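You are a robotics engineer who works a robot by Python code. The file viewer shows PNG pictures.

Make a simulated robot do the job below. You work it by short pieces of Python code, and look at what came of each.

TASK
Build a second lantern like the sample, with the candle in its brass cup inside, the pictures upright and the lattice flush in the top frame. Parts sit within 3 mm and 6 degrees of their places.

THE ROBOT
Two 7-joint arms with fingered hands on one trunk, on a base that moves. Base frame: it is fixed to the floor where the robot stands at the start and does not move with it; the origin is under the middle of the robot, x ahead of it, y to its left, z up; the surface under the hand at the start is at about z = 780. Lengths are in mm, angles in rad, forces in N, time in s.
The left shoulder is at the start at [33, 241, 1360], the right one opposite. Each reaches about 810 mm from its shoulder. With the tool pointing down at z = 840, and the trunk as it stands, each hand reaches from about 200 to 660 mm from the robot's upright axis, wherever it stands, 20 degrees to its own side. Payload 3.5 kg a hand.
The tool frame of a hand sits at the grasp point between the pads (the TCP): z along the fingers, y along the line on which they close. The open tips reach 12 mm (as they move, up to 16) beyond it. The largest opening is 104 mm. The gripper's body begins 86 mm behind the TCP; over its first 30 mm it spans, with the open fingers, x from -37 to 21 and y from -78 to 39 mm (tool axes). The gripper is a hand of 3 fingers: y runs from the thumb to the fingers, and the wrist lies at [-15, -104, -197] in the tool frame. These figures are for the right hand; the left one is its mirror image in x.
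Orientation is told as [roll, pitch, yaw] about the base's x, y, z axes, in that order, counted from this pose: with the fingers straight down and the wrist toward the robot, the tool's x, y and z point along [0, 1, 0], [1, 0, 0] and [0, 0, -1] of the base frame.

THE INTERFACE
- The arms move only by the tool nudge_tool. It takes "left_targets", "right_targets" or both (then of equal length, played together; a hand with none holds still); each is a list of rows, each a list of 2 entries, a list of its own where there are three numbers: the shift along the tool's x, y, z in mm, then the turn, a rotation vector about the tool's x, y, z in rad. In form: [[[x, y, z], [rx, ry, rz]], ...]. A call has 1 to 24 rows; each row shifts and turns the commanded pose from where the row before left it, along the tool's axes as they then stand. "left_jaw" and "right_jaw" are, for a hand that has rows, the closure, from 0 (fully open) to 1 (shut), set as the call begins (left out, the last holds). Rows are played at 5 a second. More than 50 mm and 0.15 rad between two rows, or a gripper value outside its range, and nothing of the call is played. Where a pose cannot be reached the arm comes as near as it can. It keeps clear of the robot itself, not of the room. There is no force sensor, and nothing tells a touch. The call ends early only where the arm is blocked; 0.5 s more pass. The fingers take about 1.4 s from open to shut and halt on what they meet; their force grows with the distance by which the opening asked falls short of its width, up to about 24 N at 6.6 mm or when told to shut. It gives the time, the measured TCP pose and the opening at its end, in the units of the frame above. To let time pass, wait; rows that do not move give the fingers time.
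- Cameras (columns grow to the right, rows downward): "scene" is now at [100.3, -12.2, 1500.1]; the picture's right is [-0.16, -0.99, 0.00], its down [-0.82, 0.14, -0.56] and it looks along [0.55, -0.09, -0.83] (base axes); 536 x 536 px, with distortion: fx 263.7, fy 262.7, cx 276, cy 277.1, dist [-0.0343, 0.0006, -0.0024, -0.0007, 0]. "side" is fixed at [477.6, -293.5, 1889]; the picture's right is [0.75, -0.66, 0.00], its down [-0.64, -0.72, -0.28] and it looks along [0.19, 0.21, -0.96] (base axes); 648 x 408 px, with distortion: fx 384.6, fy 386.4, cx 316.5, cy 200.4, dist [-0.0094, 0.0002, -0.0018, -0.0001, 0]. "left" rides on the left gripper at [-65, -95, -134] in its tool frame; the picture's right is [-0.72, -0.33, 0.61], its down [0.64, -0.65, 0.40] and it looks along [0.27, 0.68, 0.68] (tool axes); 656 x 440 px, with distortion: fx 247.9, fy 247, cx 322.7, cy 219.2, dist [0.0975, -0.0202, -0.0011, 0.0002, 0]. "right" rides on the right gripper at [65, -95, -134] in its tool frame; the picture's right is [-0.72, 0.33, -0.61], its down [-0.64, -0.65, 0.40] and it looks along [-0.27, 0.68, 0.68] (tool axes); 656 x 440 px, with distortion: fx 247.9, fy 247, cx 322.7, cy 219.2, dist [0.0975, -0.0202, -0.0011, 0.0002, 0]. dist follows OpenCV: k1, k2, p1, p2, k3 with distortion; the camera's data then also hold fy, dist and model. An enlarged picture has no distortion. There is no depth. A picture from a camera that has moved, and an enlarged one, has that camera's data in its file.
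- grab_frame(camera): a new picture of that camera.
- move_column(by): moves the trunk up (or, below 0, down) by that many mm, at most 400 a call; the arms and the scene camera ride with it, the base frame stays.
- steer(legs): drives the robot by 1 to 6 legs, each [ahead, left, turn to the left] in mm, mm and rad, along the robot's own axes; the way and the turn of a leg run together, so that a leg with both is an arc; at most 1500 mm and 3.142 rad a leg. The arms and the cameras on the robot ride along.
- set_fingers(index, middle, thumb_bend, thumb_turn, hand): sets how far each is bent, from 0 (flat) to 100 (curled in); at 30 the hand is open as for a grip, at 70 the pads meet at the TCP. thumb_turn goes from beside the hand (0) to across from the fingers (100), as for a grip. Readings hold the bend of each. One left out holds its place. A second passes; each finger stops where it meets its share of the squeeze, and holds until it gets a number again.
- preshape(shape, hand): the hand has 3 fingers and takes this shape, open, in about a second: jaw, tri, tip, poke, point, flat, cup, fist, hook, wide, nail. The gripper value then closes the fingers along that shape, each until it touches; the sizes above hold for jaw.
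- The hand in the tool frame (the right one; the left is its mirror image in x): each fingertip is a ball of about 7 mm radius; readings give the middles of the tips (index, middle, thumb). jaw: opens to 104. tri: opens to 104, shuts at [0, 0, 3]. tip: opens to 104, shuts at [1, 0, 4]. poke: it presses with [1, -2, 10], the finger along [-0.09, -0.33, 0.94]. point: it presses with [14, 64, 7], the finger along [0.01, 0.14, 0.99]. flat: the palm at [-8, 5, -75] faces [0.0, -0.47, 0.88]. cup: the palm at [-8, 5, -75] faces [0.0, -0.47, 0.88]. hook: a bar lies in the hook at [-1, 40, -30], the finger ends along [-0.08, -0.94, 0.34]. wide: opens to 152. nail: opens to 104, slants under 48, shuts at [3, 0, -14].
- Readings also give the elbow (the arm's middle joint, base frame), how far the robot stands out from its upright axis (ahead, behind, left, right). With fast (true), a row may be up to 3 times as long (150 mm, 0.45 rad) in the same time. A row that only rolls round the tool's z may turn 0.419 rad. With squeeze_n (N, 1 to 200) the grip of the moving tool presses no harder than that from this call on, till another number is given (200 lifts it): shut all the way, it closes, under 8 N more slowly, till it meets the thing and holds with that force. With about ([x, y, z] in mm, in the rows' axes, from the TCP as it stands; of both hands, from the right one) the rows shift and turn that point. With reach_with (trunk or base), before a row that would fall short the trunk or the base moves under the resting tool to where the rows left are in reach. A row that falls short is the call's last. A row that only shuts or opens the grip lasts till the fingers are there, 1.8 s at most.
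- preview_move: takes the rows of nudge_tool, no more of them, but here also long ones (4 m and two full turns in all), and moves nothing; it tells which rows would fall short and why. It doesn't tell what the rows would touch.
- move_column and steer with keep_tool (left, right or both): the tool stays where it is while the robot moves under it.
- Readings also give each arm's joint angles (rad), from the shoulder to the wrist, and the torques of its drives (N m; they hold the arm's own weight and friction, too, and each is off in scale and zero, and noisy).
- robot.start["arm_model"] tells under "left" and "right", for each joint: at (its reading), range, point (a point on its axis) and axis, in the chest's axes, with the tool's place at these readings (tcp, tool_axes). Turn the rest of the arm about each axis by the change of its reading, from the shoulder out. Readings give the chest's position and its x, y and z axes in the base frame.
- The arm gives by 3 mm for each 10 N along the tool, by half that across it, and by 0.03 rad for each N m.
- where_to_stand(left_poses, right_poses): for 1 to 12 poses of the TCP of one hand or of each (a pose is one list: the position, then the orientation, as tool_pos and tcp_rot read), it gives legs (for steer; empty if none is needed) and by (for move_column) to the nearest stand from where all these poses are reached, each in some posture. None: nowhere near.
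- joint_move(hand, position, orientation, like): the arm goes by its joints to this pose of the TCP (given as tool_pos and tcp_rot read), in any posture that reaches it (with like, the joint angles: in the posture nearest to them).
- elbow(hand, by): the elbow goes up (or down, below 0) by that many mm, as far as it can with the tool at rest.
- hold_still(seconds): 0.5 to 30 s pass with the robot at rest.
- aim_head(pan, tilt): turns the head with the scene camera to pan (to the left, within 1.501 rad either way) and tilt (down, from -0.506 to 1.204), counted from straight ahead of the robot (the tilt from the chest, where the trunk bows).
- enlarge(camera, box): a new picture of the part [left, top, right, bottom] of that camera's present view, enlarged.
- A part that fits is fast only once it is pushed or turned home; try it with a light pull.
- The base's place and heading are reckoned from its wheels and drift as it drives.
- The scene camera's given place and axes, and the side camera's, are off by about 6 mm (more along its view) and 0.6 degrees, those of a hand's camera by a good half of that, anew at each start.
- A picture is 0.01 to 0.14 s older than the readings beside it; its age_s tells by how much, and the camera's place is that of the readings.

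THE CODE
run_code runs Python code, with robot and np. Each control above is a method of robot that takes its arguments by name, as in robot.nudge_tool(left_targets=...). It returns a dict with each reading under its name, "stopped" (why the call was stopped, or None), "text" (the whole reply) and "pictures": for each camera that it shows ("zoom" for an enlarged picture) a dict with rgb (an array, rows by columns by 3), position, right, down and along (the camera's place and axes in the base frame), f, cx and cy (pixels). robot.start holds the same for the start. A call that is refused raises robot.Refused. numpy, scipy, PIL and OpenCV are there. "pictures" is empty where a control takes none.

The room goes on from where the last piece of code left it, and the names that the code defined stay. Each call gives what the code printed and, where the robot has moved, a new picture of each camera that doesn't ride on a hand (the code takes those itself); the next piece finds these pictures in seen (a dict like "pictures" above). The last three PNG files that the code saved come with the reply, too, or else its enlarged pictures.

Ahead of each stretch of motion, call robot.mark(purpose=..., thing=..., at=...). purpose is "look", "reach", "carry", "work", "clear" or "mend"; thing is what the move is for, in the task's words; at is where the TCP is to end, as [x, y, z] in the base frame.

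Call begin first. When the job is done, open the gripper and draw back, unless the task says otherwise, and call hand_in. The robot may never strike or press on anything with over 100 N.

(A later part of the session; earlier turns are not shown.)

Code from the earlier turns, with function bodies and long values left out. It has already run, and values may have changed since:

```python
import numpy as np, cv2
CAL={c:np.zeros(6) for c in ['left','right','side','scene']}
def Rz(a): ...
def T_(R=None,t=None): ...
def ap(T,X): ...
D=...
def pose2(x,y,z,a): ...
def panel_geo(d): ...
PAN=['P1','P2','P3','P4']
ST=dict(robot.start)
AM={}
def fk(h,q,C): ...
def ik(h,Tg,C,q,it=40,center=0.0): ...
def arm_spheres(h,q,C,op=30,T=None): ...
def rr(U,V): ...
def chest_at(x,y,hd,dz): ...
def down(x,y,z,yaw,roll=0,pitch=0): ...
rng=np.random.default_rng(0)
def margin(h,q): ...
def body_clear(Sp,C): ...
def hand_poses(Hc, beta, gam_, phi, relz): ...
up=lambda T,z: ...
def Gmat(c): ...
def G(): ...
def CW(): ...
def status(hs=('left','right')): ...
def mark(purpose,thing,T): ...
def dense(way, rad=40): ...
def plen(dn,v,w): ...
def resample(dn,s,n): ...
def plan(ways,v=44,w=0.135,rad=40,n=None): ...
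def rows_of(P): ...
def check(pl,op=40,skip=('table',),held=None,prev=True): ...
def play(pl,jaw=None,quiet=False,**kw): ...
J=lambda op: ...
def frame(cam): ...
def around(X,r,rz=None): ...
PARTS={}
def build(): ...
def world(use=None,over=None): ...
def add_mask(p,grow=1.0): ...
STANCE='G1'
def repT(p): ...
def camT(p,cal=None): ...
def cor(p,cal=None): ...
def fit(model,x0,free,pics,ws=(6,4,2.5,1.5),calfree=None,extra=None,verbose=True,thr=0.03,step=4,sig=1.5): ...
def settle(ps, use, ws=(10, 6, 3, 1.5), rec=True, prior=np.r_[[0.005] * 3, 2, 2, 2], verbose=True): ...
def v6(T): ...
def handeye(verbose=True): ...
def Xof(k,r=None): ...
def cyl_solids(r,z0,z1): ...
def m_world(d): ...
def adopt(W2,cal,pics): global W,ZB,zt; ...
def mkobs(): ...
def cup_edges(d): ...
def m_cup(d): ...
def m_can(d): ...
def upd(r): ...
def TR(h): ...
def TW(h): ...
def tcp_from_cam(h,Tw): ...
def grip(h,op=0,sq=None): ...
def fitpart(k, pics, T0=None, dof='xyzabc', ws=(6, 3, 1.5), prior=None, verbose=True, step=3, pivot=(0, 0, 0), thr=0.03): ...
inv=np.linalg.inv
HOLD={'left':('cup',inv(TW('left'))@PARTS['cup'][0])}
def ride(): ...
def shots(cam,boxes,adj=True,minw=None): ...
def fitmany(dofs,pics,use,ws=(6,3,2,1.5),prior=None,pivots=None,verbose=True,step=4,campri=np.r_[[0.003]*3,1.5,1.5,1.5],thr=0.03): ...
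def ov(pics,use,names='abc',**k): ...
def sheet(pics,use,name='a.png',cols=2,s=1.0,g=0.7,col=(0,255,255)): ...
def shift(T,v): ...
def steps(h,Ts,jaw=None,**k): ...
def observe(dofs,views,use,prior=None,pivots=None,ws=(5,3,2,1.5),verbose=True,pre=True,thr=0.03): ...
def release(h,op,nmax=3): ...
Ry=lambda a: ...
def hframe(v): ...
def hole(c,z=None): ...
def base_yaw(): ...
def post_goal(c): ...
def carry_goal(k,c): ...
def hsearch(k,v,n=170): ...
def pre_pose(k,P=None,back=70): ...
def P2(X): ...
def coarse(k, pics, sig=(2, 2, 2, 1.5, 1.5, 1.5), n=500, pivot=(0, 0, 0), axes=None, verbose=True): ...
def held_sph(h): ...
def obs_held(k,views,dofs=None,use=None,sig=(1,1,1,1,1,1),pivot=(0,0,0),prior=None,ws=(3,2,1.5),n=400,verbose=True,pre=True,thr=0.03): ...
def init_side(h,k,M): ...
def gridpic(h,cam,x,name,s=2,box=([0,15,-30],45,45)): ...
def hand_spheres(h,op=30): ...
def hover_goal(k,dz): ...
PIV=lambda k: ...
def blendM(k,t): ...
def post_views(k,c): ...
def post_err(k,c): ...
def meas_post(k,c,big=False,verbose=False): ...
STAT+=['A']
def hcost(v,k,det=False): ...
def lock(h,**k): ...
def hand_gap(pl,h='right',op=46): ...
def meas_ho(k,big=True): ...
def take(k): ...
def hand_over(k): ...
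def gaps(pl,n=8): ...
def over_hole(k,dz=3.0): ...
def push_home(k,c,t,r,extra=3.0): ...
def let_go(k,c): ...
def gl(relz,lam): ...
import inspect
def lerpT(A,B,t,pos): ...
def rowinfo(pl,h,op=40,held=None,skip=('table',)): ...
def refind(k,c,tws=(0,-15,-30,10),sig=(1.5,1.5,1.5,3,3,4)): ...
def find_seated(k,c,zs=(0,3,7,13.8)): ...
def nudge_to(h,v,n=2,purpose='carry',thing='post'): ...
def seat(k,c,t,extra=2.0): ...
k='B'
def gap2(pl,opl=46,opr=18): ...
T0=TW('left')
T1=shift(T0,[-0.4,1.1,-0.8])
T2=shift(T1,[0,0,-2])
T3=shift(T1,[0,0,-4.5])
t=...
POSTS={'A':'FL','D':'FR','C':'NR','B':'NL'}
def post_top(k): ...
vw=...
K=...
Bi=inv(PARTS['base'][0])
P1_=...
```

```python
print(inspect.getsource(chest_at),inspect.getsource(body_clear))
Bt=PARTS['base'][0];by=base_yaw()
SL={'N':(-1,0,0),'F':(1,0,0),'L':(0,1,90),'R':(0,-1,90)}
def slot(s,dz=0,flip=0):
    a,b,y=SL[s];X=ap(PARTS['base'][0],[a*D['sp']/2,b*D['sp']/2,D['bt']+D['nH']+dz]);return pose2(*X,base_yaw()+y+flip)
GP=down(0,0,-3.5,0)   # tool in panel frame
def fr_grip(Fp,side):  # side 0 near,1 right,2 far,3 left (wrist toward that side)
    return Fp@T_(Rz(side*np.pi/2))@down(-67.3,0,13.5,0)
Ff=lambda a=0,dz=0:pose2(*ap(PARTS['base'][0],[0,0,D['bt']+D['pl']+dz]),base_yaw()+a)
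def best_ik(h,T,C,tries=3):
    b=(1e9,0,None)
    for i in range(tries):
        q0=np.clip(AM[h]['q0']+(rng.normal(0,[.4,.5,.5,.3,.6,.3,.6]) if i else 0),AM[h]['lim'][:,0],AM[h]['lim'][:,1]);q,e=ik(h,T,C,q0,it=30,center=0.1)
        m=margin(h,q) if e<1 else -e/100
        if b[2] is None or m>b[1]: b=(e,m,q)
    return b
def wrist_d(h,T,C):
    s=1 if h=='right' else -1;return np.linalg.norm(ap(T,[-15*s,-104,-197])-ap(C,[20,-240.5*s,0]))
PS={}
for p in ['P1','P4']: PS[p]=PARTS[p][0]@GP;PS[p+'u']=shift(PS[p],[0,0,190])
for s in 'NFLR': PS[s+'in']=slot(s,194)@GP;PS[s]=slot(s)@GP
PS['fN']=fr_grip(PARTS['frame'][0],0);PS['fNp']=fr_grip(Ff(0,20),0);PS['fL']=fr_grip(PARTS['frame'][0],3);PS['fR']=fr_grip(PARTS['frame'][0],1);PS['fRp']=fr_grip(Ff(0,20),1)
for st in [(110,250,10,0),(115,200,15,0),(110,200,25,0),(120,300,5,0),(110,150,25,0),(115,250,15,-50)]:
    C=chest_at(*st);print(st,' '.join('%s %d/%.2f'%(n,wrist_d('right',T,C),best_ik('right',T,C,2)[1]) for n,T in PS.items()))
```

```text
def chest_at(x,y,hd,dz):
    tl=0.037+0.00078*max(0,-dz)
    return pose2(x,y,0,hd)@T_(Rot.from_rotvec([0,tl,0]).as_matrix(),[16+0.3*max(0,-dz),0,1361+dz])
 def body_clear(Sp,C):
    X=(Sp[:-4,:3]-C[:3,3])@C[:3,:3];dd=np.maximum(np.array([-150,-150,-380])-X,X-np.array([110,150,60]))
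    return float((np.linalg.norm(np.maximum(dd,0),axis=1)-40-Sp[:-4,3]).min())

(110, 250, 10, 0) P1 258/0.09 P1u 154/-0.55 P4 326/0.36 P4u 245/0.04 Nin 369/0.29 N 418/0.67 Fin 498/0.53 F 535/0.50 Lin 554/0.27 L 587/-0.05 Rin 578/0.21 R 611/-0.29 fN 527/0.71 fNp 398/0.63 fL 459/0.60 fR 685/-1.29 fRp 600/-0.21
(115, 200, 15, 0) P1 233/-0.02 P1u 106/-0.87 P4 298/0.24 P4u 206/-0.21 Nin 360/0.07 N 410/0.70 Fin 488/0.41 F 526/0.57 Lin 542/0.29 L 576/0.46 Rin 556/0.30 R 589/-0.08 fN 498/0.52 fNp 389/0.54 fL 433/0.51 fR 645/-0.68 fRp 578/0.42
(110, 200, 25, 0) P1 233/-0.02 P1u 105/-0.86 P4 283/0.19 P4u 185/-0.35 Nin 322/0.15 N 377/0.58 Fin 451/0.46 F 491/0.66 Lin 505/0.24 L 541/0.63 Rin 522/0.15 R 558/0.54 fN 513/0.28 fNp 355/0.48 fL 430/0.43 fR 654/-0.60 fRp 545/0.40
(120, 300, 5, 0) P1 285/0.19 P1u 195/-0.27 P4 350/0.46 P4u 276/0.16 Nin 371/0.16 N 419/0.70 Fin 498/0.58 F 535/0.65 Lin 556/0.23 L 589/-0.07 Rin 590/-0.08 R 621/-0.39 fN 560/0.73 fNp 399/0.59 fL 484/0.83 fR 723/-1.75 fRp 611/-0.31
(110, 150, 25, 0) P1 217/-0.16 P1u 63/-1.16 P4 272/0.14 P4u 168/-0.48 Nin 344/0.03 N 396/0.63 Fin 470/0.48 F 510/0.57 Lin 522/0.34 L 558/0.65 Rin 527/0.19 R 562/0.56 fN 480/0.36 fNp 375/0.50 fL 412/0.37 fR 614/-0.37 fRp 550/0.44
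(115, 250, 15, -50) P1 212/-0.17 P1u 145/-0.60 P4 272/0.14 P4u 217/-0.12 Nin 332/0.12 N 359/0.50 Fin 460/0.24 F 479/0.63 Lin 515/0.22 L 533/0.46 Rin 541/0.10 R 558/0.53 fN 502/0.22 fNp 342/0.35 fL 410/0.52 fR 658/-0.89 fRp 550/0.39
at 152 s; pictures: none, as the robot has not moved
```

```python
def GPl(lean=0,dx=0,depth=7.0): return T_(t=[0,dx,-depth])@down(0,0,0,0,lean,0)@T_(t=[0,0,-3.5])
def pan_set(p,s,lean,flip=0):
    g=GPl(lean);P=PARTS[p][0]
    return [P@g,shift(P@g,[0,0,32]),slot(s,194,flip)@g,slot(s,0,flip)@g]
res_=[]
for x,y in [(100,300),(125,300),(100,250),(125,250),(95,200),(120,200),(130,350),(100,350)]:
  for hd in (0,8,16,24):
    for dz in (0,-50,40):
        C=chest_at(x,y,hd,dz);sc={}
        def ok(Ts): 
            d=np.array([wrist_d('right',T,C) for T in Ts]);return min(d.min()-255,(565-d.max()))
        for s,ps,leans in (('F',['P4','P3','P2','P1'],(0,)),('N',['P4','P3','P2','P1'],(0,)),('L',['P4','P3'],(0,-12,-24)),('R',['P4','P3'],(0,-12,-24))):
            for p in ps: sc[s,p]=max((ok(pan_set(p,s,l)),l) for l in leans)
        fr=ok([fr_grip(PARTS['frame'][0],0),fr_grip(Ff(0,20),0),fr_grip(Ff(0,0),0)])
        tot=min(sc['L','P4'][0],sc['R','P3'][0],sc['F','P2'][0],sc['N','P1'][0],fr)
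        res_.append((tot,(x,y,hd,dz),sc['L','P4'],sc['R','P3'],sc['F','P2'],sc['N','P1'],fr))
res_.sort(key=lambda t:-t[0])
for r_ in res_[:12]: print(round(r_[0]),r_[1],[(round(a),b) for a,b in r_[2:6]],round(r_[6]))
print(GPl(-12))
```

```text
7 (125, 250, 8, 40) [(38, -24), (13, -24), (19, 0), (7, 0)] 11
3 (125, 300, 8, 0) [(38, -24), (7, -24), (16, 0), (4, 0)] 3
3 (100, 250, 16, 40) [(46, -24), (19, -24), (23, 0), (10, 0)] 3
2 (100, 300, 8, 0) [(41, -24), (3, -24), (23, 0), (13, 0)] 2
2 (125, 250, 16, 40) [(40, -24), (14, -24), (15, 0), (3, 0)] 2
-3 (130, 350, 0, -50) [(38, -12), (-3, -24), (21, 0), (10, 0)] 0
-3 (125, 300, 0, 0) [(32, -24), (-3, -24), (14, 0), (12, 0)] 7
-4 (100, 350, 0, -50) [(44, -24), (-4, -24), (27, 0), (23, 0)] -2
-6 (100, 300, 16, 0) [(38, -12), (6, -24), (21, 0), (9, 0)] -6
-7 (125, 300, 16, 0) [(30, -12), (5, -12), (12, 0), (3, 0)] -7
-7 (130, 350, 8, -50) [(32, 0), (2, -12), (16, 0), (7, 0)] -7
-7 (100, 350, 8, -50) [(42, -12), (0, -24), (27, 0), (16, 0)] -7
[[ 0.    1.    0.    0.  ]
 [ 0.98  0.   -0.21  0.73]
 [-0.21  0.   -0.98 -3.58]
 [ 0.    0.    0.    1.  ]]
at 152 s; pictures: none, as the robot has not moved
```

```python
def wd(h,Ts,C):
    d=np.array([wrist_d(h,T,C) for T in Ts]);return min(d.min()-255,565-d.max())
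SETS={}
for s in 'FNLR':
    for p in PAN:
        for fl in ((0,) if s in 'FN' else (0,-180)):
            for l in (0,-12,12,-24,24): SETS[s,p,fl,l]=pan_set(p,s,l,fl)
WP={h:{key:np.array([ap(T,[-15*(1 if h=='right' else -1),-104,-197]) for T in Ts]) for key,Ts in SETS.items()} for h in AM}
keys=list(SETS);WA={h:np.array([WP[h][k_] for k_ in keys]) for h in AM}
import itertools
out=[]
for y in range(-100,351,25):
  for x in (110+0.08*y-30,110+0.08*y):
    for hd in range(-24,33,8):
      for dz in (0,-50,-100):
        C=chest_at(x,y,hd,dz);sc={}
        for h in AM:
            d=np.linalg.norm(WA[h]-ap(C,[20,-240.5 if h=='right' else 240.5,0]),axis=2);m=np.minimum(d.min(1)-255,565-d.max(1))
            for key,v in zip(keys,m):
                if (h=='left' and key[2]==0 and key[0] in 'LR') or (h=='right' and key[2]!=0): continue
                v2=min(v,35)-abs(key[3])*0.5
                if (h,key[0],key[1]) not in sc or v2>sc[h,key[0],key[1]][0]: sc[h,key[0],key[1]]=(v2,key[3],v)
        for mode,hs in (('left',['left']),('both',['left','right'])):
            b=max((min(max(sc[h,s,p][0] for h in hs) for s,p in zip('FLRN',pp)),pp) for pp in itertools.permutations(PAN))
            fr=max(wd('right',[fr_grip(PARTS['frame'][0],sd),fr_grip(Ff(0,20),sp),fr_grip(Ff(0,0),sp)],C) for sd,sp in ((0,0),(3,0),(3,3)))
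            out.append((b[0],mode,(round(x),y,hd,dz),[(s,p)+max((round(sc[h,s,p][2]),h,sc[h,s,p][1]) for h in hs) for s,p in zip('FLRN',b[1])],round(fr)))
for mode in ('left','both'):
    o=sorted([a for a in out if a[1]==mode],key=lambda t:-min(t[0],t[4]))
    for a in o[:5]: print(round(a[0]),*a[1:])
    print()
o=sorted([a for a in out if a[1]=='left'],key=lambda t:-t[0])
for a in o[:5]: print(round(a[0]),*a[1:])
```

```text
35 left (112, 25, -8, -100) [('F', 'P4', 102, 'left', 0), ('L', 'P3', 94, 'left', 0), ('R', 'P2', 63, 'left', 0), ('N', 'P1', 84, 'left', 0)] 38
35 left (114, 50, -8, -50) [('F', 'P4', 74, 'left', 0), ('L', 'P3', 74, 'left', 0), ('R', 'P2', 38, 'left', 0), ('N', 'P1', 112, 'left', 0)] 35
35 left (114, 50, -8, -100) [('F', 'P4', 100, 'left', 0), ('L', 'P3', 100, 'left', 0), ('R', 'P2', 63, 'left', 0), ('N', 'P1', 107, 'left', 0)] 55
35 left (116, 75, -16, -100) [('F', 'P4', 129, 'left', 0), ('L', 'P3', 121, 'left', 0), ('R', 'P2', 94, 'left', 0), ('N', 'P1', 81, 'left', 0)] 43
35 left (116, 75, -8, -50) [('F', 'P4', 70, 'left', 0), ('L', 'P3', 79, 'left', 0), ('R', 'P2', 36, 'left', 0), ('N', 'P1', 120, 'left', 0)] 51

35 both (112, 25, -8, -100) [('F', 'P4', 102, 'left', 0), ('L', 'P3', 94, 'left', 0), ('R', 'P2', 63, 'left', 0), ('N', 'P1', 84, 'left', 0)] 38
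35 both (114, 50, -8, -50) [('F', 'P4', 74, 'left', 0), ('L', 'P3', 74, 'left', 0), ('R', 'P2', 38, 'left', 0), ('N', 'P1', 112, 'left', 0)] 35
35 both (114, 50, -8, -100) [('F', 'P4', 100, 'left', 0), ('L', 'P3', 100, 'left', 0), ('R', 'P2', 63, 'left', 0), ('N', 'P1', 107, 'left', 0)] 55
35 both (116, 75, -16, -100) [('F', 'P4', 129, 'left', 0), ('L', 'P3', 121, 'left', 0), ('R', 'P2', 94, 'left', 0), ('N', 'P1', 81, 'left', 0)] 43
35 both (116, 75, -8, -50) [('F', 'P4', 70, 'left', 0), ('L', 'P3', 79, 'left', 0), ('R', 'P2', 36, 'left', 0), ('N', 'P1', 120, 'left', 0)] 51

35 left (78, -25, -16, -50) [('F', 'P4', 79, 'left', 0), ('L', 'P3', 51, 'left', 0), ('R', 'P2', 35, 'left', 0), ('N', 'P1', 48, 'left', 0)] -64
35 left (108, -25, -24, 0) [('F', 'P4', 89, 'left', 0), ('L', 'P3', 70, 'left', 0), ('R', 'P2', 60, 'left', 0), ('N', 'P1', 43, 'left', 0)] -83
35 left (108, -25, -16, -50) [('F', 'P4', 81, 'left', 0), ('L', 'P3', 61, 'left', 0), ('R', 'P2', 48, 'left', 0), ('N', 'P1', 41, 'left', 0)] -41
35 left (108, -25, -8, -100) [('F', 'P4', 83, 'left', 0), ('L', 'P3', 61, 'left', 0), ('R', 'P2', 45, 'left', 0), ('N', 'P1', 38, 'left', 0)] 2
35 left (80, 0, -24, 0) [('F', 'P4', 77, 'left', 0), ('L', 'P3', 53, 'left', 0), ('R', 'P2', 36, 'left', 0), ('N', 'P1', 75, 'left', 0)] -91
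at 152 s; pictures: none, as the robot has not moved
```

```python
import time
QS={'left':np.array([1.4,0.6,-1.05,1.7,0.75,-1.7,1.15]),'right':np.array([1.2,0.7,-0.9,1.7,0.7,-1.6,1.1])}
def mg(h,T,C,q0=None):
    b=-9;bq=None
    for q in ([q0] if q0 is not None else [])+[QS[h],AM[h]['q0']]:
        for _ in range(2): q,e=ik(h,T,C,q,it=20,center=0.15)
        m=margin(h,q) if e<1 else -e/100
        if m>b: b,bq=m,q
        if b>0.25: break
    return b,bq
t0=time.time()
for st in [(114,50,-8,-100),(114,50,-8,-50),(114,50,-8,0),(116,75,-16,-50),(116,75,-16,0),(118,100,-8,0),(118,100,-8,-50),(118,100,-16,0),(120,125,-8,0),(120,125,0,-50)]:
    C=chest_at(*st);s_=str(st)
    for s,p,fl in (('F','P4',0),('L','P3',-180),('R','P2',-180),('N','P1',0)):
        s_+=' | '+s
        for T in pan_set(p,s,0,fl)[1:]: s_+=' %.2f'%mg('left',T,C)[0]
    s_+=' | fr'
    for T in [fr_grip(PARTS['frame'][0],0),fr_grip(PARTS['frame'][0],3),fr_grip(Ff(0,20),0),fr_grip(Ff(0,20),3)]: s_+=' %.2f'%mg('right',T,C)[0]
    print(s_)
print(time.time()-t0)
```

```text
(114, 50, -8, -100) | F 0.09 0.29 0.56 | L 0.16 0.51 0.91 | R 0.11 0.57 0.93 | N 0.10 0.19 0.27 | fr 0.32 0.29 0.17 -2.19
(114, 50, -8, -50) | F 0.14 0.37 0.69 | L 0.08 0.60 0.99 | R 0.07 0.66 0.91 | N 0.06 0.15 0.38 | fr 0.52 0.31 0.15 -2.11
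(114, 50, -8, 0) | F 0.26 0.48 0.85 | L 0.15 0.70 1.04 | R 0.13 0.74 0.76 | N 0.10 0.22 0.52 | fr 0.75 0.28 0.10 -2.10
(116, 75, -16, -50) | F 0.13 0.30 0.62 | L 0.11 0.66 0.98 | R 0.05 0.68 1.07 | N 0.07 0.15 0.32 | fr 0.61 0.33 0.04 -2.28
(116, 75, -16, 0) | F 0.20 0.40 0.76 | L 0.14 0.77 1.12 | R 0.11 0.78 1.02 | N 0.08 0.15 0.44 | fr 0.84 0.34 -0.02 -2.35
(118, 100, -8, 0) | F 0.23 0.44 0.73 | L 0.19 0.74 1.10 | R 0.10 0.77 0.68 | N 0.09 0.19 0.46 | fr 0.85 0.37 0.29 -1.54
(118, 100, -8, -50) | F 0.18 0.34 0.65 | L 0.08 0.64 1.03 | R 0.07 0.69 0.81 | N 0.03 0.16 0.33 | fr 0.63 0.36 0.32 -1.35
(118, 100, -16, 0) | F 0.22 0.38 0.73 | L 0.12 0.78 1.14 | R 0.09 0.79 0.96 | N 0.09 0.13 0.41 | fr 0.90 0.38 0.09 -2.36
(120, 125, -8, 0) | F 0.14 0.43 0.66 | L 0.11 0.75 1.06 | R 0.06 0.75 0.61 | N 0.02 0.17 0.45 | fr 0.85 0.42 0.37 -1.52
(120, 125, 0, -50) | F 0.00 0.42 0.51 | L -0.06 0.64 0.91 | R -0.35 0.51 0.45 | N -0.42 0.18 0.38 | fr 0.41 0.32 0.59 -2.16
2.8680408000946045
at 152 s; pictures: none, as the robot has not moved
```

```python
def nullscan(h,T,C,q0=None):
    m,q=mg(h,T,C,q0)
    if m<0: return m,q
    best=(m,q)
    for sgn in (1,-1):
        qq=q.copy();prev=None
        for i in range(25):
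            Tq,P,A=fk(h,qq,C);Jm=np.r_[np.cross(A,Tq[:3,3]-P).T,200*A.T];n=np.linalg.svd(Jm)[2][-1]
            n=n*sgn*np.sign(n[2]) if prev is None else n*np.sign(n@prev);prev=n
            qq,e=ik(h,T,C,qq+0.08*n,it=6)
            if e>1: break
            mm=margin(h,qq)
            if mm>best[0]: best=(mm,qq.copy())
            if mm<best[0]-0.12: break
    return best
def rep(h,T,C,op=20):
    m,q=nullscan(h,T,C);l=AM[h]['lim'];j=np.minimum(q-l[:,0],l[:,1]-q).argmin()
    Sp=arm_spheres(h,q,C,op,T)
    return '%.2f(j%d b%d)'%(m,j+1,body_clear(Sp,C))
for st in [(114,50,-8,-50),(114,50,-8,0),(112,25,-8,-50),(112,25,-8,0),(110,0,-8,-50),(110,0,-8,0),(110,0,0,-50),(90,25,-8,-50),(116,75,-8,-25)]:
    C=chest_at(*st);s_=str(st)
    for s,p,fl in (('F','P4',0),('R','P2',-180),('N','P1',0)):
        s_+=' | '+s
        for T in pan_set(p,s,0,fl)[1:]: s_+=' '+rep('left',T,C)
    s_+=' | fr'
    for T in [fr_grip(PARTS['frame'][0],0),fr_grip(Ff(0,20),0)]: s_+=' '+rep('right',T,C)
    print(s_)
```

```text
(114, 50, -8, -50) | F 0.35(j2 b78) 0.69(j6 b194) 0.85(j3 b194) | R 0.16(j2 b-18) 0.90(j6 b199) 0.95(j2 b189) | N 0.13(j2 b-41) 0.53(j4 b147) 0.62(j6 b163) | fr 0.52(j4 b96) 0.16(j2 b95)
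(114, 50, -8, 0) | F 0.37(j2 b90) 0.74(j6 b195) 0.88(j2 b172) | R 0.18(j2 b-94) 0.95(j6 b195) 0.76(j4 b166) | N 0.14(j2 b-95) 0.58(j4 b159) 0.68(j6 b164) | fr 0.75(j4 b101) 0.11(j2 b76)
(112, 25, -8, -50) | F 0.18(j6 b-57) 0.70(j6 b201) 0.87(j6 b201) | R 0.12(j2 b-95) 0.88(j6 b205) 0.99(j2 b194) | N 0.17(j6 b-43) 0.50(j4 b152) 0.61(j4 b167) | fr 0.48(j4 b71) 0.06(j2 b83)
(112, 25, -8, 0) | F 0.42(j2 b89) 0.76(j6 b203) 0.93(j2 b180) | R 0.22(j2 b-93) 0.93(j6 b201) 0.76(j4 b171) | N 0.17(j2 b-95) 0.55(j4 b167) 0.71(j6 b169) | fr 0.71(j4 b77) -0.02(j2 b64)
(110, 0, -8, -50) | F 0.20(j6 b-72) 0.72(j6 b209) 0.90(j6 b208) | R 0.15(j2 b-95) 0.85(j6 b211) 1.03(j2 b197) | N 0.11(j6 b-95) 0.48(j4 b159) 0.59(j4 b172) | fr 0.44(j4 b46) -0.28(j2 b70)
(110, 0, -8, 0) | F 0.33(j6 b87) 0.78(j6 b211) 0.99(j2 b187) | R 0.25(j2 b-93) 0.91(j6 b207) 0.75(j4 b176) | N 0.21(j6 b-93) 0.53(j4 b173) 0.74(j3 b176) | fr 0.67(j4 b54) -0.43(j2 b54)
(110, 0, 0, -50) | F 0.38(j6 b70) 0.76(j6 b178) 0.84(j2 b174) | R 0.14(j2 b-95) 0.82(j6 b174) 0.73(j4 b163) | N 0.11(j2 b-95) 0.62(j6 b156) 0.69(j6 b170) | fr 0.43(j4 b60) 0.17(j2 b96)
(90, 25, -8, -50) | F 0.42(j2 b98) 0.73(j3 b195) 0.92(j6 b193) | R 0.13(j2 b-95) 0.84(j6 b195) 0.86(j4 b183) | N 0.22(j2 b-21) 0.59(j6 b164) 0.67(j6 b178) | fr 0.50(j4 b73) 0.00(j2 b76)
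(116, 75, -8, -25) | F 0.30(j6 b86) 0.70(j3 b185) 0.87(j2 b177) | R 0.14(j2 b-10) 0.94(j5 b191) 0.83(j2 b171) | N 0.11(j2 b-33) 0.57(j3 b146) 0.63(j6 b160) | fr 0.68(j4 b122) 0.24(j2 b96)
at 152 s; pictures: none, as the robot has not moved
```

```python
def nullscan2(h,T,C,op=20,bmin=35):
    m,q=mg(h,T,C)
    if m<0: return m,q,0
    def sc(q):
        b=body_clear(arm_spheres(h,q,C,op,T),C);return min(margin(h,q),0.6)-max(0,bmin-b)*0.01,b
    s0,b0=sc(q);best=(s0,q,b0)
    for sgn in (1,-1):
        qq=q.copy();prev=None
        for i in range(30):
            Tq,P,A=fk(h,qq,C);Jm=np.r_[np.cross(A,Tq[:3,3]-P).T,200*A.T];n=np.linalg.svd(Jm)[2][-1]
            n=n*sgn*np.sign(n[2]) if prev is None else n*np.sign(n@prev);prev=n
            qq,e=ik(h,T,C,qq+0.1*n,it=6)
            if e>1: break
            s,b=sc(qq)
            if s>best[0]: best=(s,qq.copy(),b)
            if margin(h,qq)<0.005: break
    return best
def rep(h,T,C,op=20):
    m,q,b=nullscan2(h,T,C);l=AM[h]['lim'];j=np.minimum(q-l[:,0],l[:,1]-q).argmin()
    return '%.2f(j%d b%d)'%(m,j+1,b)
for st in [(114,50,-8,-50),(114,50,-8,0),(114,50,0,-50),(100,50,-4,-50),(116,75,-8,-25),(100,30,-4,-50)]:
    C=chest_at(*st);s_=str(st)
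    for s,p,fl,l in (('L','P4',-180,0),('R','P3',-180,0),('F','P2',0,-20),('N','P1',0,-20),('N','P1',0,-30)):
        s_+='\n   | '+s+p
        for T in pan_set(p,s,l,fl)[1:]: s_+=' '+rep('left',T,C)
    s_+='\n   | fr'
    for T in [fr_grip(PARTS['frame'][0],0),fr_grip(Ff(0,20),0)]: s_+=' '+rep('right',T,C)
    s_+=' | rN'
    for T in pan_set('P1','N',0,0)[1:]: s_+=' '+rep('right',T,C)
    print(s_)
```

```text
(114, 50, -8, -50)
   | LP4 0.35(j6 b78) 0.60(j6 b237) 0.60(j6 b225)
   | RP3 -0.61(j6 b-26) 0.60(j6 b194) 0.60(j2 b178)
   | FP2 -0.37(j6 b-32) 0.60(j6 b216) 0.60(j6 b195)
   | NP1 -0.67(j7 b-56) 0.36(j4 b146) 0.51(j4 b159)
   | NP1 -0.71(j6 b-63) 0.29(j4 b143) 0.49(j4 b157)
   | fr 0.52(j4 b96) 0.16(j2 b94) | rN -0.13(j4 b0) 0.17(j2 b96) 0.13(j2 b85)
(114, 50, -8, 0)
   | LP4 0.36(j2 b90) 0.60(j6 b232) 0.60(j6 b206)
   | RP3 0.30(j2 b41) 0.60(j6 b187) 0.60(j4 b154)
   | FP2 -0.20(j6 b-21) 0.60(j6 b210) 0.60(j2 b176)
   | NP1 -0.48(j6 b-45) 0.41(j4 b162) 0.60(j4 b146)
   | NP1 -0.45(j4 b-52) 0.36(j4 b160) 0.60(j4 b148)
   | fr 0.60(j4 b101) 0.11(j2 b78) | rN -0.48(j4 b-22) 0.15(j2 b99) 0.04(j2 b60)
(114, 50, 0, -50)
   | LP4 0.26(j2 b66) 0.60(j6 b209) 0.60(j6 b192)
   | RP3 0.01(j2 b16) 0.60(j6 b160) 0.60(j2 b142)
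   | FP2 -0.43(j6 b-37) 0.60(j6 b188) 0.60(j2 b163)
   | NP1 -0.72(j6 b-62) 0.50(j4 b151) 0.60(j4 b142)
   | NP1 -0.66(j6 b-64) 0.43(j4 b152) 0.60(j4 b142)
   | fr 0.51(j4 b110) 0.36(j2 b115) | rN -0.34(j4 b0) 0.37(j2 b115) 0.34(j2 b104)
(100, 50, -4, -50)
   | LP4 0.31(j2 b86) 0.60(j6 b219) 0.60(j6 b202)
   | RP3 0.25(j2 b37) 0.60(j6 b171) 0.60(j2 b153)
   | FP2 -0.22(j6 b-20) 0.60(j6 b199) 0.60(j2 b175)
   | NP1 -0.50(j6 b-45) 0.49(j4 b158) 0.60(j4 b151)
   | NP1 -0.51(j4 b-49) 0.42(j4 b161) 0.60(j4 b153)
   | fr 0.52(j4 b103) 0.24(j2 b103) | rN -0.16(j4 b0) 0.25(j2 b102) 0.21(j2 b93)
(116, 75, -8, -25)
   | LP4 0.30(j6 b86) 0.60(j6 b230) 0.60(j6 b212)
   | RP3 0.23(j2 b37) 0.60(j6 b184) 0.60(j2 b160)
   | FP2 -0.30(j6 b-24) 0.60(j6 b205) 0.60(j2 b178)
   | NP1 -0.57(j2 b-48) 0.40(j4 b149) 0.60(j4 b139)
   | NP1 -0.57(j6 b-55) 0.33(j4 b145) 0.59(j4 b156)
   | fr 0.60(j4 b122) 0.24(j2 b96) | rN -0.05(j4 b0) 0.25(j2 b108) 0.20(j2 b85)
(100, 30, -4, -50)
   | LP4 0.36(j6 b85) 0.60(j6 b224) 0.60(j6 b206)
   | RP3 0.28(j6 b36) 0.60(j6 b177) 0.60(j2 b159)
   | FP2 -0.21(j6 b-21) 0.60(j6 b205) 0.60(j2 b182)
   | NP1 -0.49(j2 b-46) 0.47(j4 b163) 0.60(j4 b158)
   | NP1 -0.59(j4 b-50) 0.41(j4 b167) 0.60(j4 b161)
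   | fr 0.49(j4 b83) 0.16(j2 b95) | rN -0.08(j4 b0) 0.17(j2 b97) 0.13(j2 b86)
at 152 s; pictures: none, as the robot has not moved
```

```python
def rep(h,T,C,op=20):
    m,q,b=nullscan2(h,T,C);l=AM[h]['lim'];j=np.minimum(q-l[:,0],l[:,1]-q).argmin()
    return '%.2f(j%d b%d d%d)'%(m,j+1,b,wrist_d(h,T,C))
for st in [(125,250,12,0),(125,250,16,-30),(122,220,16,0),(125,280,14,-30),(120,200,20,0)]:
    C=chest_at(*st);s_=str(st)
    for s,p,fl,l in (('R','P4',0,-12),('L','P3',0,0),('F','P2',0,15),('N','P1',0,20)):
        s_+='\n   | '+s+p
        for T in pan_set(p,s,l,fl)[1:]: s_+=' '+rep('right',T,C)
    s_+='\n   | fr'
    for T in [fr_grip(PARTS['frame'][0],0),fr_grip(PARTS['frame'][0],3),fr_grip(Ff(0,20),0)]: s_+=' '+rep('right',T,C)
    print(s_)
```

```text
(125, 250, 12, 0)
   | RP4 0.16(j4 b102 d276) 0.60(j6 b218 d515) 0.60(j6 b180 d552)
   | LP3 0.10(j4 b96 d261) 0.60(j6 b181 d531) 0.60(j4 b138 d566)
   | FP2 0.17(j4 b123 d278) 0.60(j6 b195 d479) 0.60(j2 b161 d522)
   | NP1 0.18(j4 b111 d282) 0.49(j4 b180 d356) 0.60(j4 b181 d415)
   | fr 0.60(j1 b120 d529) 0.60(j2 b73 d452) 0.58(j4 b140 d377)
(125, 250, 16, -30)
   | RP4 0.02(j4 b100 d241) 0.60(j6 b239 d492) 0.60(j6 b212 d519)
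   | LP3 -0.02(j4 b0 d232) 0.60(j6 b202 d506) 0.60(j6 b171 d532)
   | FP2 0.08(j4 b130 d255) 0.60(j6 b215 d454) 0.60(j2 b190 d487)
   | NP1 0.11(j4 b139 d262) 0.38(j4 b177 d331) 0.58(j4 b188 d378)
   | fr 0.60(j1 b96 d516) 0.60(j1 b80 d423) 0.42(j4 b150 d341)
(122, 220, 16, 0)
   | RP4 0.10(j4 b86 d262) 0.60(j6 b222 d503) 0.60(j6 b190 d540)
   | LP3 0.04(j4 b77 d245) 0.60(j6 b185 d525) 0.60(j4 b144 d560)
   | FP2 0.09(j4 b102 d260) 0.60(j6 b199 d472) 0.60(j2 b166 d515)
   | NP1 0.11(j4 b90 d263) 0.44(j4 b188 d346) 0.60(j4 b177 d406)
   | fr 0.60(j1 b274 d513) 0.60(j2 b70 d437) 0.56(j4 b141 d373)
(125, 280, 14, -30)
   | RP4 0.08(j4 b121 d256) 0.60(j6 b239 d501) 0.60(j6 b210 d528)
   | LP3 0.06(j4 b125 d251) 0.60(j6 b204 d508) 0.60(j6 b173 d533)
   | FP2 0.16(j4 b155 d277) 0.60(j6 b217 d458) 0.60(j2 b193 d491)
   | NP1 0.19(j4 b166 d284) 0.41(j4 b182 d338) 0.60(j4 b193 d384)
   | fr 0.60(j1 b132 d535) 0.60(j2 b84 d440) 0.43(j4 b160 d343)
(120, 200, 20, 0)
   | RP4 0.06(j4 b77 d251) 0.60(j6 b229 d490) 0.60(j6 b201 d528)
   | LP3 -0.01(j4 b0 d234) 0.60(j6 b192 d516) 0.60(j2 b153 d552)
   | FP2 0.05(j4 b90 d248) 0.60(j6 b207 d462) 0.60(j2 b174 d506)
   | NP1 0.07(j4 b72 d252) 0.40(j4 b186 d336) 0.60(j4 b178 d397)
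   | fr 0.60(j1 b264 d505) 0.57(j2 b60 d428) 0.53(j4 b142 d366)
at 152 s; pictures: none, as the robot has not moved
```

```python
for st in [(50,40,-20,-50),(40,0,-20,-50),(30,20,-24,-30),(50,-40,-20,-50),(60,-80,-20,-50),(40,60,-28,-30),(20,0,-24,-60)]:
    C=chest_at(*st);s_=str(st)
    for s,p,fl,l in (('R','P3',-180,0),('F','P2',0,0),('N','P1',0,0)):
        s_+='\n   | '+s+p
        for T in pan_set(p,s,l,fl)[1:]: s_+=' '+rep('left',T,C)
    print(s_)
```

```text
(50, 40, -20, -50)
   | RP3 -0.17(j6 b18 d380) 0.60(j6 b221 d524) 0.60(j4 b206 d541)
   | FP2 -0.85(j6 b-50 d364) 0.60(j6 b231 d483) 0.60(j6 b212 d502)
   | NP1 0.32(j2 b30 d356) 0.53(j3 b190 d372) 0.60(j6 b201 d397)
(40, 0, -20, -50)
   | RP3 -0.05(j6 b29 d353) 0.60(j6 b228 d534) 0.60(j4 b210 d551)
   | FP2 -0.77(j6 b-42 d334) 0.60(j6 b240 d490) 0.60(j6 b220 d508)
   | NP1 -1.18(j2 b-95 d324) 0.55(j6 b207 d373) 0.60(j6 b211 d397)
(30, 20, -24, -30)
   | RP3 0.40(j6 b111 d372) 0.60(j6 b232 d533) 0.60(j4 b209 d557)
   | FP2 -0.45(j6 b-10 d354) 0.60(j6 b245 d490) 0.60(j6 b220 d516)
   | NP1 -0.99(j6 b-63 d344) 0.54(j6 b216 d375) 0.60(j6 b213 d408)
(50, -40, -20, -50)
   | RP3 -0.20(j6 b15 d318) 0.60(j6 b241 d526) 0.60(j4 b223 d544)
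   | FP2 -0.83(j6 b-47 d298) 0.60(j6 b253 d479) 0.60(j6 b235 d499)
   | NP1 -1.14(j6 b-93 d287) 0.50(j4 b214 d358) 0.60(j4 b217 d384)
(60, -80, -20, -50)
   | RP3 -0.21(j6 b13 d285) 0.60(j6 b253 d522) 0.60(j6 b235 d540)
   | FP2 -0.81(j6 b-45 d263) 0.60(j6 b263 d473) 0.60(j6 b248 d492)
   | NP1 -1.17(j6 b-82 d251) 0.45(j4 b223 d348) 0.57(j4 b231 d374)
(40, 60, -28, -30)
   | RP3 0.01(j6 b41 d385) 0.60(j6 b243 d510) 0.60(j4 b223 d535)
   | FP2 -0.67(j6 b-32 d370) 0.60(j6 b251 d470) 0.60(j6 b229 d497)
   | NP1 -1.09(j6 b-74 d363) 0.49(j3 b203 d359) 0.60(j6 b209 d394)
(20, 0, -24, -60)
   | RP3 -0.10(j6 b25 d343) 0.60(j6 b237 d538) 0.60(j4 b222 d552)
   | FP2 -0.75(j6 b-39 d322) 0.60(j6 b249 d493) 0.60(j6 b233 d508)
   | NP1 -1.20(j6 b-95 d312) 0.53(j6 b221 d376) 0.60(j6 b224 d395)
at 152 s; pictures: none, as the robot has not moved
```

```python
def circle(h,T,C,op=20,bmin=35):
    # walks the self-motion without limits, keeps the postures inside the limits
    lim=AM[h]['lim'].copy();AM[h]['lim']=np.tile([-9.,9.],(7,1));out=[]
    try:
        q,e=ik(h,T,C,QS[h],it=60)
        if e>1 or q[3]<0: return []
        for sgn in (1,-1):
            qq=q.copy();prev=None
            for i in range(26):
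                Tq,P,A=fk(h,qq,C);Jm=np.r_[np.cross(A,Tq[:3,3]-P).T,200*A.T];n=np.linalg.svd(Jm)[2][-1]
                n=n*sgn*np.sign(n[2]) if prev is None else n*np.sign(n@prev);prev=n
                qq,e=ik(h,T,C,qq+0.13*n,it=6)
                if e>1: break
                ms=np.minimum(qq-lim[:,0],lim[:,1]-qq)
                if ms.min()>-0.3: out.append((ms.min(),ms.argmin()+1,body_clear(arm_spheres(h,qq,C,op,T),C),qq.copy(),P[3].round()))
    finally: AM[h]['lim']=lim
    return out
def rep(h,T,C):
    o=circle(h,T,C)
    if not o: return 'none(d%d)'%wrist_d(h,T,C)
    b=max(o,key=lambda a:min(a[0],0.6)-max(0,35-a[2])*0.01);return '%.2f(j%d b%d d%d)'%(b[0],b[1],b[2],wrist_d(h,T,C))
for st in [(114,50,-8,0),(80,40,-14,0),(80,40,-14,-50),(50,40,-20,-50),(50,40,-20,0),(60,0,-16,-30),(70,-40,-16,-30),(40,0,-20,-50),(90,-40,-12,0),(100,-85,-10,0)]:
    C=chest_at(*st);s_=str(st)
    for s,p,fl,l in (('R','P3',-180,0),('F','P2',0,0),('N','P1',0,0),('N','P1',0,-20)):
        Ts=pan_set(p,s,l,fl);s_+=' | '+s+p+' '+rep('left',Ts[1],C)+' seat d%d'%wrist_d('left',Ts[3],C)
    print(s_)
```

```text
(114, 50, -8, 0) | RP3 0.29(j6 b41 d427) seat d557 | FP2 0.21(j2 b-6 d414) seat d522 | NP1 0.18(j2 b-29 d406) seat d425 | NP1 0.33(j6 b-45 d356) seat d400
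(80, 40, -14, 0) | RP3 0.40(j2 b79 d416) seat d565 | FP2 0.32(j6 b31 d401) seat d528 | NP1 0.29(j2 b9 d393) seat d428 | NP1 0.34(j6 b-12 d344) seat d405
(80, 40, -14, -50) | RP3 0.38(j6 b66 d387) seat d535 | FP2 0.28(j2 b19 d373) seat d497 | NP1 0.25(j6 b-2 d365) seat d393 | NP1 0.25(j6 b-24 d311) seat d368
(50, 40, -20, -50) | RP3 0.43(j6 b96 d380) seat d541 | FP2 0.39(j6 b51 d364) seat d502 | NP1 0.36(j2 b30 d356) seat d397 | NP1 0.26(j6 b2 d303) seat d373
(50, 40, -20, 0) | RP3 0.47(j3 b109 d411) seat d571 | FP2 0.40(j2 b63 d395) seat d533 | NP1 0.37(j2 b42 d385) seat d431 | NP1 0.35(j6 b13 d338) seat d410
(60, 0, -16, -30) | RP3 0.44(j3 b81 d369) seat d557 | FP2 0.41(j3 b34 d351) seat d516 | NP1 0.38(j2 b12 d341) seat d407 | NP1 0.23(j4 b-11 d294) seat d390
(70, -40, -16, -30) | RP3 0.40(j4 b60 d335) seat d549 | FP2 0.32(j4 b14 d315) seat d505 | NP1 0.27(j4 b-7 d305) seat d393 | NP1 0.10(j4 b-31 d261) seat d382
(40, 0, -20, -50) | RP3 0.43(j6 b92 d353) seat d551 | FP2 0.38(j3 b47 d334) seat d508 | NP1 0.35(j4 b26 d324) seat d397 | NP1 0.15(j4 b-1 d275) seat d380
(90, -40, -12, 0) | RP3 0.41(j6 b51 d358) seat d562 | FP2 0.33(j6 b3 d340) seat d520 | NP1 0.33(j7 b-18 d329) seat d411 | NP1 0.21(j4 b-38 d288) seat d400
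(100, -85, -10, 0) | RP3 0.37(j4 b34 d329) seat d565 | FP2 0.29(j4 b-13 d308) seat d519 | NP1 0.24(j4 b-36 d297) seat d407 | NP1 0.10(j4 b-53 d262) seat d403
at 152 s; pictures: none, as the robot has not moved
```

```python
def base_now():
    x,y,a=ST['robot x, y, heading'];return G()@pose2(x,y,0,np.degrees(a))
def leg_to(x,y,hd):
    Dl=inv(base_now())@pose2(x,y,0,hd);th=np.arctan2(Dl[1,0],Dl[0,0]);v=Rz(-th/2)@Dl[:3,3]*(1 if abs(th)<1e-4 else (th/2)/np.sin(th/2))
    return [float(v[0]),float(v[1]),float(th)]
print(base_now()[:3,3],leg_to(50,40,-20))
Tl=TW('left');T1=shift(Tl,[-3,0,48])
mark('clear','post',T1);steps('left',[shift(Tl,[0,0,18]),T1])
hov=shift(PARTS['P4'][0]@GPl(0),[0,0,40])
mark('reach','panel',hov)
r_=upd(robot.move_column(by=150));print(r_['stopped']);status()
if TW('left')[2,3]>1100:
    r_=upd(robot.steer(legs=[leg_to(50,40,-20)]));print(r_['stopped'],ST['robot x, y, heading'])
    CAL['G2']=CAL[STANCE].copy();STANCE='G2'
    r_=upd(robot.aim_head(pan=0.38,tilt=0.8));status();print(CW())
```

```text
[ 96.22 -84.29   0.14] [-58.06079110188996, 120.85427641611298, -0.5144003125911023]
left at [ 613.58  225.03 1006.6 ] [ 0.43 -1.89 18.64] err [ 0.72 -0.71 -1.62] [0.15 0.01 0.01] open 51.6 elb [331.9, 383.5, 1078.8]
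None
left [ 614.46  224.79 1156.5 ] [ 0.09 -2.06 18.93] open 51.6 q [ 1.08  0.52 -0.65  1.8   0.54 -1.81  0.79] elb [316.1, 334.1, 1189.5]
right [ 639.65 -299.55 1231.21] [ 35.33 -15.19  -0.26] open 36.6 q [ 0.59  1.35 -0.27  2.1   1.26 -0.85  0.98] elb [294.2, -590.7, 1262.4]
None [55.1, 40.2, -0.345]
left [ 649.71   56.4  1157.57] [  0.09  -1.9  -10.81] open 51.6 q [ 1.09  0.51 -0.65  1.79  0.55 -1.81  0.79] elb [451.3, 297.5, 1187.4]
right [ 412.85 -411.44 1232.82] [ 35.45 -15.2  -30.11] open 36.6 q [ 0.59  1.35 -0.27  2.1   1.27 -0.85  0.98] elb [-29.3, -492.3, 1262.0]
[[   0.94    0.34    0.05   72.53]
 [  -0.34    0.94   -0.02   37.4 ]
 [  -0.06   -0.      1.   1311.39]
 [   0.      0.      0.      1.  ]]
at 159 s; pictures: scene, side
```

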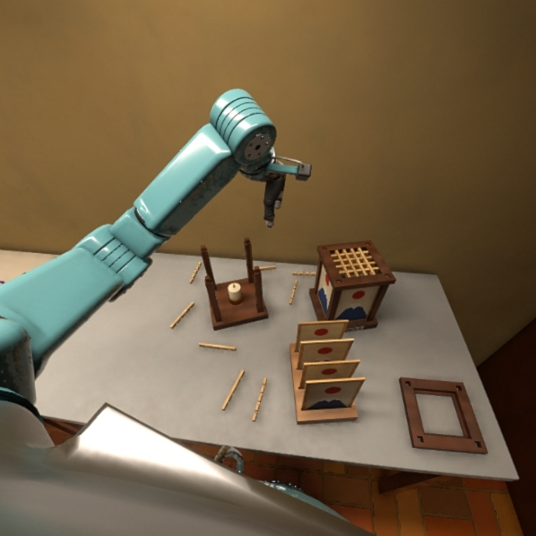

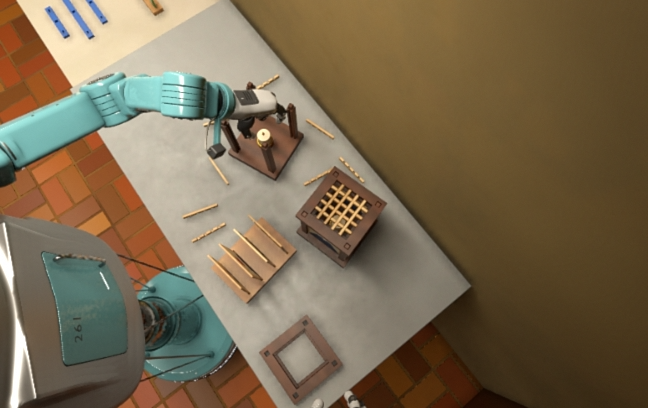

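```python
use=STAT+['base','frame']+PAN;print(use)
def relocalise(views):
    Ks=[]
    for cam,b in views.items():
        ps=shots(cam,[Xof(x) for x in b])
        if not ps: continue
        settle(ps,use,ws=(25,15,10,6,3,1.5),prior=np.r_[[0.02]*3,10,10,10]);Ks.append(ps[0])
    handeye();return Ks
Ks=relocalise({'scene':['base','sample','rack','frame'],'left':['sample','u3','d2'],'right':['sample','rack','frame']})
sheet(Ks,use)
```

```text
['sample', 'u3', 'd2', 'u4', 'u1', 'd1', 'd3', 'd4', 'u2', 'rack', 'candle', 'cup', 'A', 'D', 'C', 'B', 'base', 'frame', 'P1', 'P2', 'P3', 'P4']
  sc:1548/1616(0.25) sc:1112/1131(0.15) sc:992/1025(0.12) sc:1007/1007(0.16)
  scene adj [0.   0.05 0.04] [ 1.09 -0.94 -0.19] sd [0.16 0.16 0.09 0.13 0.12 0.06]
  le:1152/1160(0.21) le:533/533(0.19) le:613/617(0.29)
  left adj [ 0.18 -0.12  0.  ] [ 1.11 -3.59 -0.58] sd [0.24 0.33 0.21 0.17 0.13 0.08]
  ri:1021/1033(0.21) ri:546/551(0.20)
  right adj [ 0.    0.06 -0.01] [ 3.69 -0.14  0.8 ] sd [0.23 0.35 0.32 0.24 0.16 0.16]
left [ 0.03 -0.07 -0.18] [ 0.45 -0.04  2.19] sd [0.22 0.17 0.23]
right [-0.21  0.18 -0.05] [ 0.38 -2.1  -1.  ] sd [0.21 0.24 0.23]
scene [-0.1  -0.3  -0.11] [ 0.72  8.37 -4.93] sd [0.29 0.27 0.31]
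G2 [-0.01 -0.02 -0.22] [-0.9  -0.87 -0.4 ] rms [0.06 0.07 0.06 0.65 0.6  0.61]
at 159 s; pictures: a.png
```

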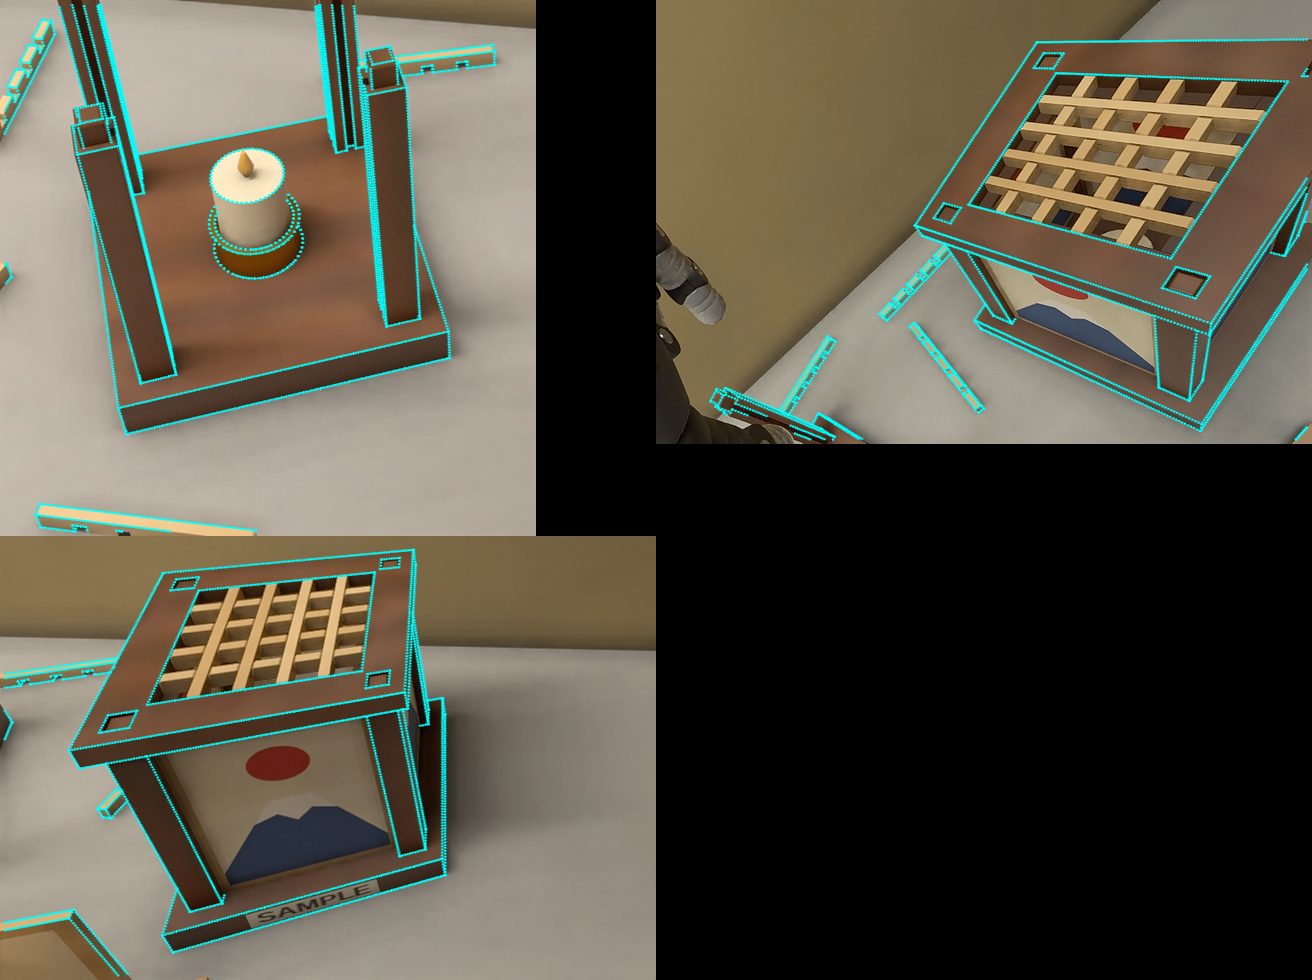

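```python
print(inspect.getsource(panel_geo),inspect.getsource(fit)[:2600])
k='P4';g=GPl(0);hov=shift(PARTS[k][0]@g,[0,0,32])
mark('reach','panel',PARTS[k][0]@g)
r_=upd(robot.preshape(shape='jaw',hand='left'))
Tl=TW('left')
pl=plan({'left':[lerpT(Tl,hov,0.8,[535,-48,1050]),hov]})
check(pl,op=40)
```

```text
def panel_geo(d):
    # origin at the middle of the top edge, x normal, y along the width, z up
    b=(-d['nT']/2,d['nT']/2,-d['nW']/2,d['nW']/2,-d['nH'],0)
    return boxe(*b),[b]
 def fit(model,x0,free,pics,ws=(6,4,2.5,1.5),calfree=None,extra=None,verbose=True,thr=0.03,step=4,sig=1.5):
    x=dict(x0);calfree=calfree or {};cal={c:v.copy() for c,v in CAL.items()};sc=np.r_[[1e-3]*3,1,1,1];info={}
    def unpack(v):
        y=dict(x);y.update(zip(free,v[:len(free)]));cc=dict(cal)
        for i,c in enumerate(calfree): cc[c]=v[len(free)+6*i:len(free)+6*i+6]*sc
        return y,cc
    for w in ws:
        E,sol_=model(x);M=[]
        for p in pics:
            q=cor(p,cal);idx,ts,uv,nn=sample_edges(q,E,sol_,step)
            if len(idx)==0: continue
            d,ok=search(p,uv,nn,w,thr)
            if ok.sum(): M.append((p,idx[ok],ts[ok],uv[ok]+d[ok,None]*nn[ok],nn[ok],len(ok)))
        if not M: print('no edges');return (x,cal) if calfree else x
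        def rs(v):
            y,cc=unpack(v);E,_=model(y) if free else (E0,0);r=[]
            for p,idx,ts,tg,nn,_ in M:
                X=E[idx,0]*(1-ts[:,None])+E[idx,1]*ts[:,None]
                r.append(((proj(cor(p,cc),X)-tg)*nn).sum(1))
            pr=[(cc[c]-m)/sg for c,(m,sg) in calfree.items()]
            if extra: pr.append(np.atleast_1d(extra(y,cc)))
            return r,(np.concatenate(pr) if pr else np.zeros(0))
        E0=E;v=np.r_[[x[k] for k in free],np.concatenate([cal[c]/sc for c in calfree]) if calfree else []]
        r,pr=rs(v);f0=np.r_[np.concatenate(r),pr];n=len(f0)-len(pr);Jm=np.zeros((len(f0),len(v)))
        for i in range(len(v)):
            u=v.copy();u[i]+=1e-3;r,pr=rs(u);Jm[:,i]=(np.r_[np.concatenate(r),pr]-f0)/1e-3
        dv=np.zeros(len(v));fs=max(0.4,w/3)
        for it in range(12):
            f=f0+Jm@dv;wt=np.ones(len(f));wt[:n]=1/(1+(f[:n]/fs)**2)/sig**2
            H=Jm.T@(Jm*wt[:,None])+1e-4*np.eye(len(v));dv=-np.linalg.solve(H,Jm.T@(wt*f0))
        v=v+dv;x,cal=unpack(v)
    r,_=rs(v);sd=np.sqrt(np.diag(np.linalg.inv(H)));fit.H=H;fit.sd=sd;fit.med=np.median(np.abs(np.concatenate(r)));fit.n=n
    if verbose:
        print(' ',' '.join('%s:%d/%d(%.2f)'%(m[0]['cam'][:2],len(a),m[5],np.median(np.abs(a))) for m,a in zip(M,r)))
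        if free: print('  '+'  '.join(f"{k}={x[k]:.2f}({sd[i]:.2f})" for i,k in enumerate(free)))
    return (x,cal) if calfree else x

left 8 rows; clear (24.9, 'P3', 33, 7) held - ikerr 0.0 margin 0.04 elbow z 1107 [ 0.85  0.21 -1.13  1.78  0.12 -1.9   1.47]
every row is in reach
at 160 s; pictures: scene, side
```

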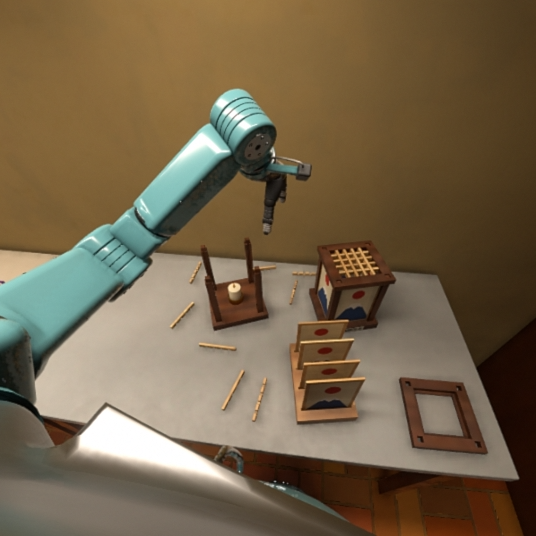

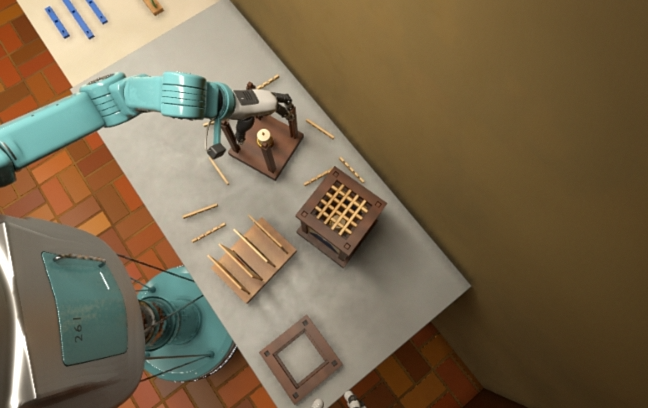

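```python
play(pl,jaw={'left':J(24)})
def ptop(k): return ap(PARTS[k][0],[[0,-60,2],[0,60,2],[0,-60,-25],[0,60,-25]])
def see_panel(k,verbose=True):
    oth=[p for p in PAN if p!=k]
    K=observe({k:'xyzabc'},{'left':[ptop(k),k,'rack','sample'],'side':[k,'rack'],'scene':[k,'rack','sample','base']},STAT+['base','frame']+oth,prior={k:1.0},ws=(4,2.5,1.5),verbose=verbose)
    print('panel in tool\n',(inv(TW('left'))@PARTS[k][0])[:3]);return K
K=see_panel(k)
sheet([K[0],K[1],[p for p in K if p['cam']=='side'][0],[p for p in K if p['cam']=='scene'][0]],PAN+['rack'])
print(ST['left_fingertips'])
```

```text
left at [516.73 -62.08 982.09] [ 0.27 -2.14  5.39] err [ 0.77  1.01 -0.66] [0.28 0.06 0.2 ] open 23.5 elb [381.2, 210.6, 1095.7]
  le:492/553(0.10) le:781/817(0.14) le:832/868(0.23) le:1092/1142(0.15) si:726/745(0.27) si:738/752(0.28) sc:844/854(0.17) sc:1234/1257(0.19) sc:541/544(0.15) sc:1028/1084(0.31)
  P4.x=0.04(0.07)  P4.y=-0.13(0.06)  P4.z=0.01(0.13)  P4.a=0.05(0.04)  P4.b=-0.01(0.06)  P4.c=0.01(0.04)
   left adj [-0.03  0.05 -0.02] [-0.23  0.97  0.02] sd 0.07
   scene adj [ 0.   -0.02 -0.02] [-1.25 -0.67 -0.42] sd 0.15
panel in tool
 [[-0.    1.    0.   -1.88]
 [ 1.    0.   -0.   -1.43]
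 [-0.    0.   -1.   29.14]]
[[-6.3, 18.5, 4.0], [11.4, 19.2, 4.4], [-0.3, -20.9, 3.1]]
at 164 s; pictures: scene, side, a.png
```

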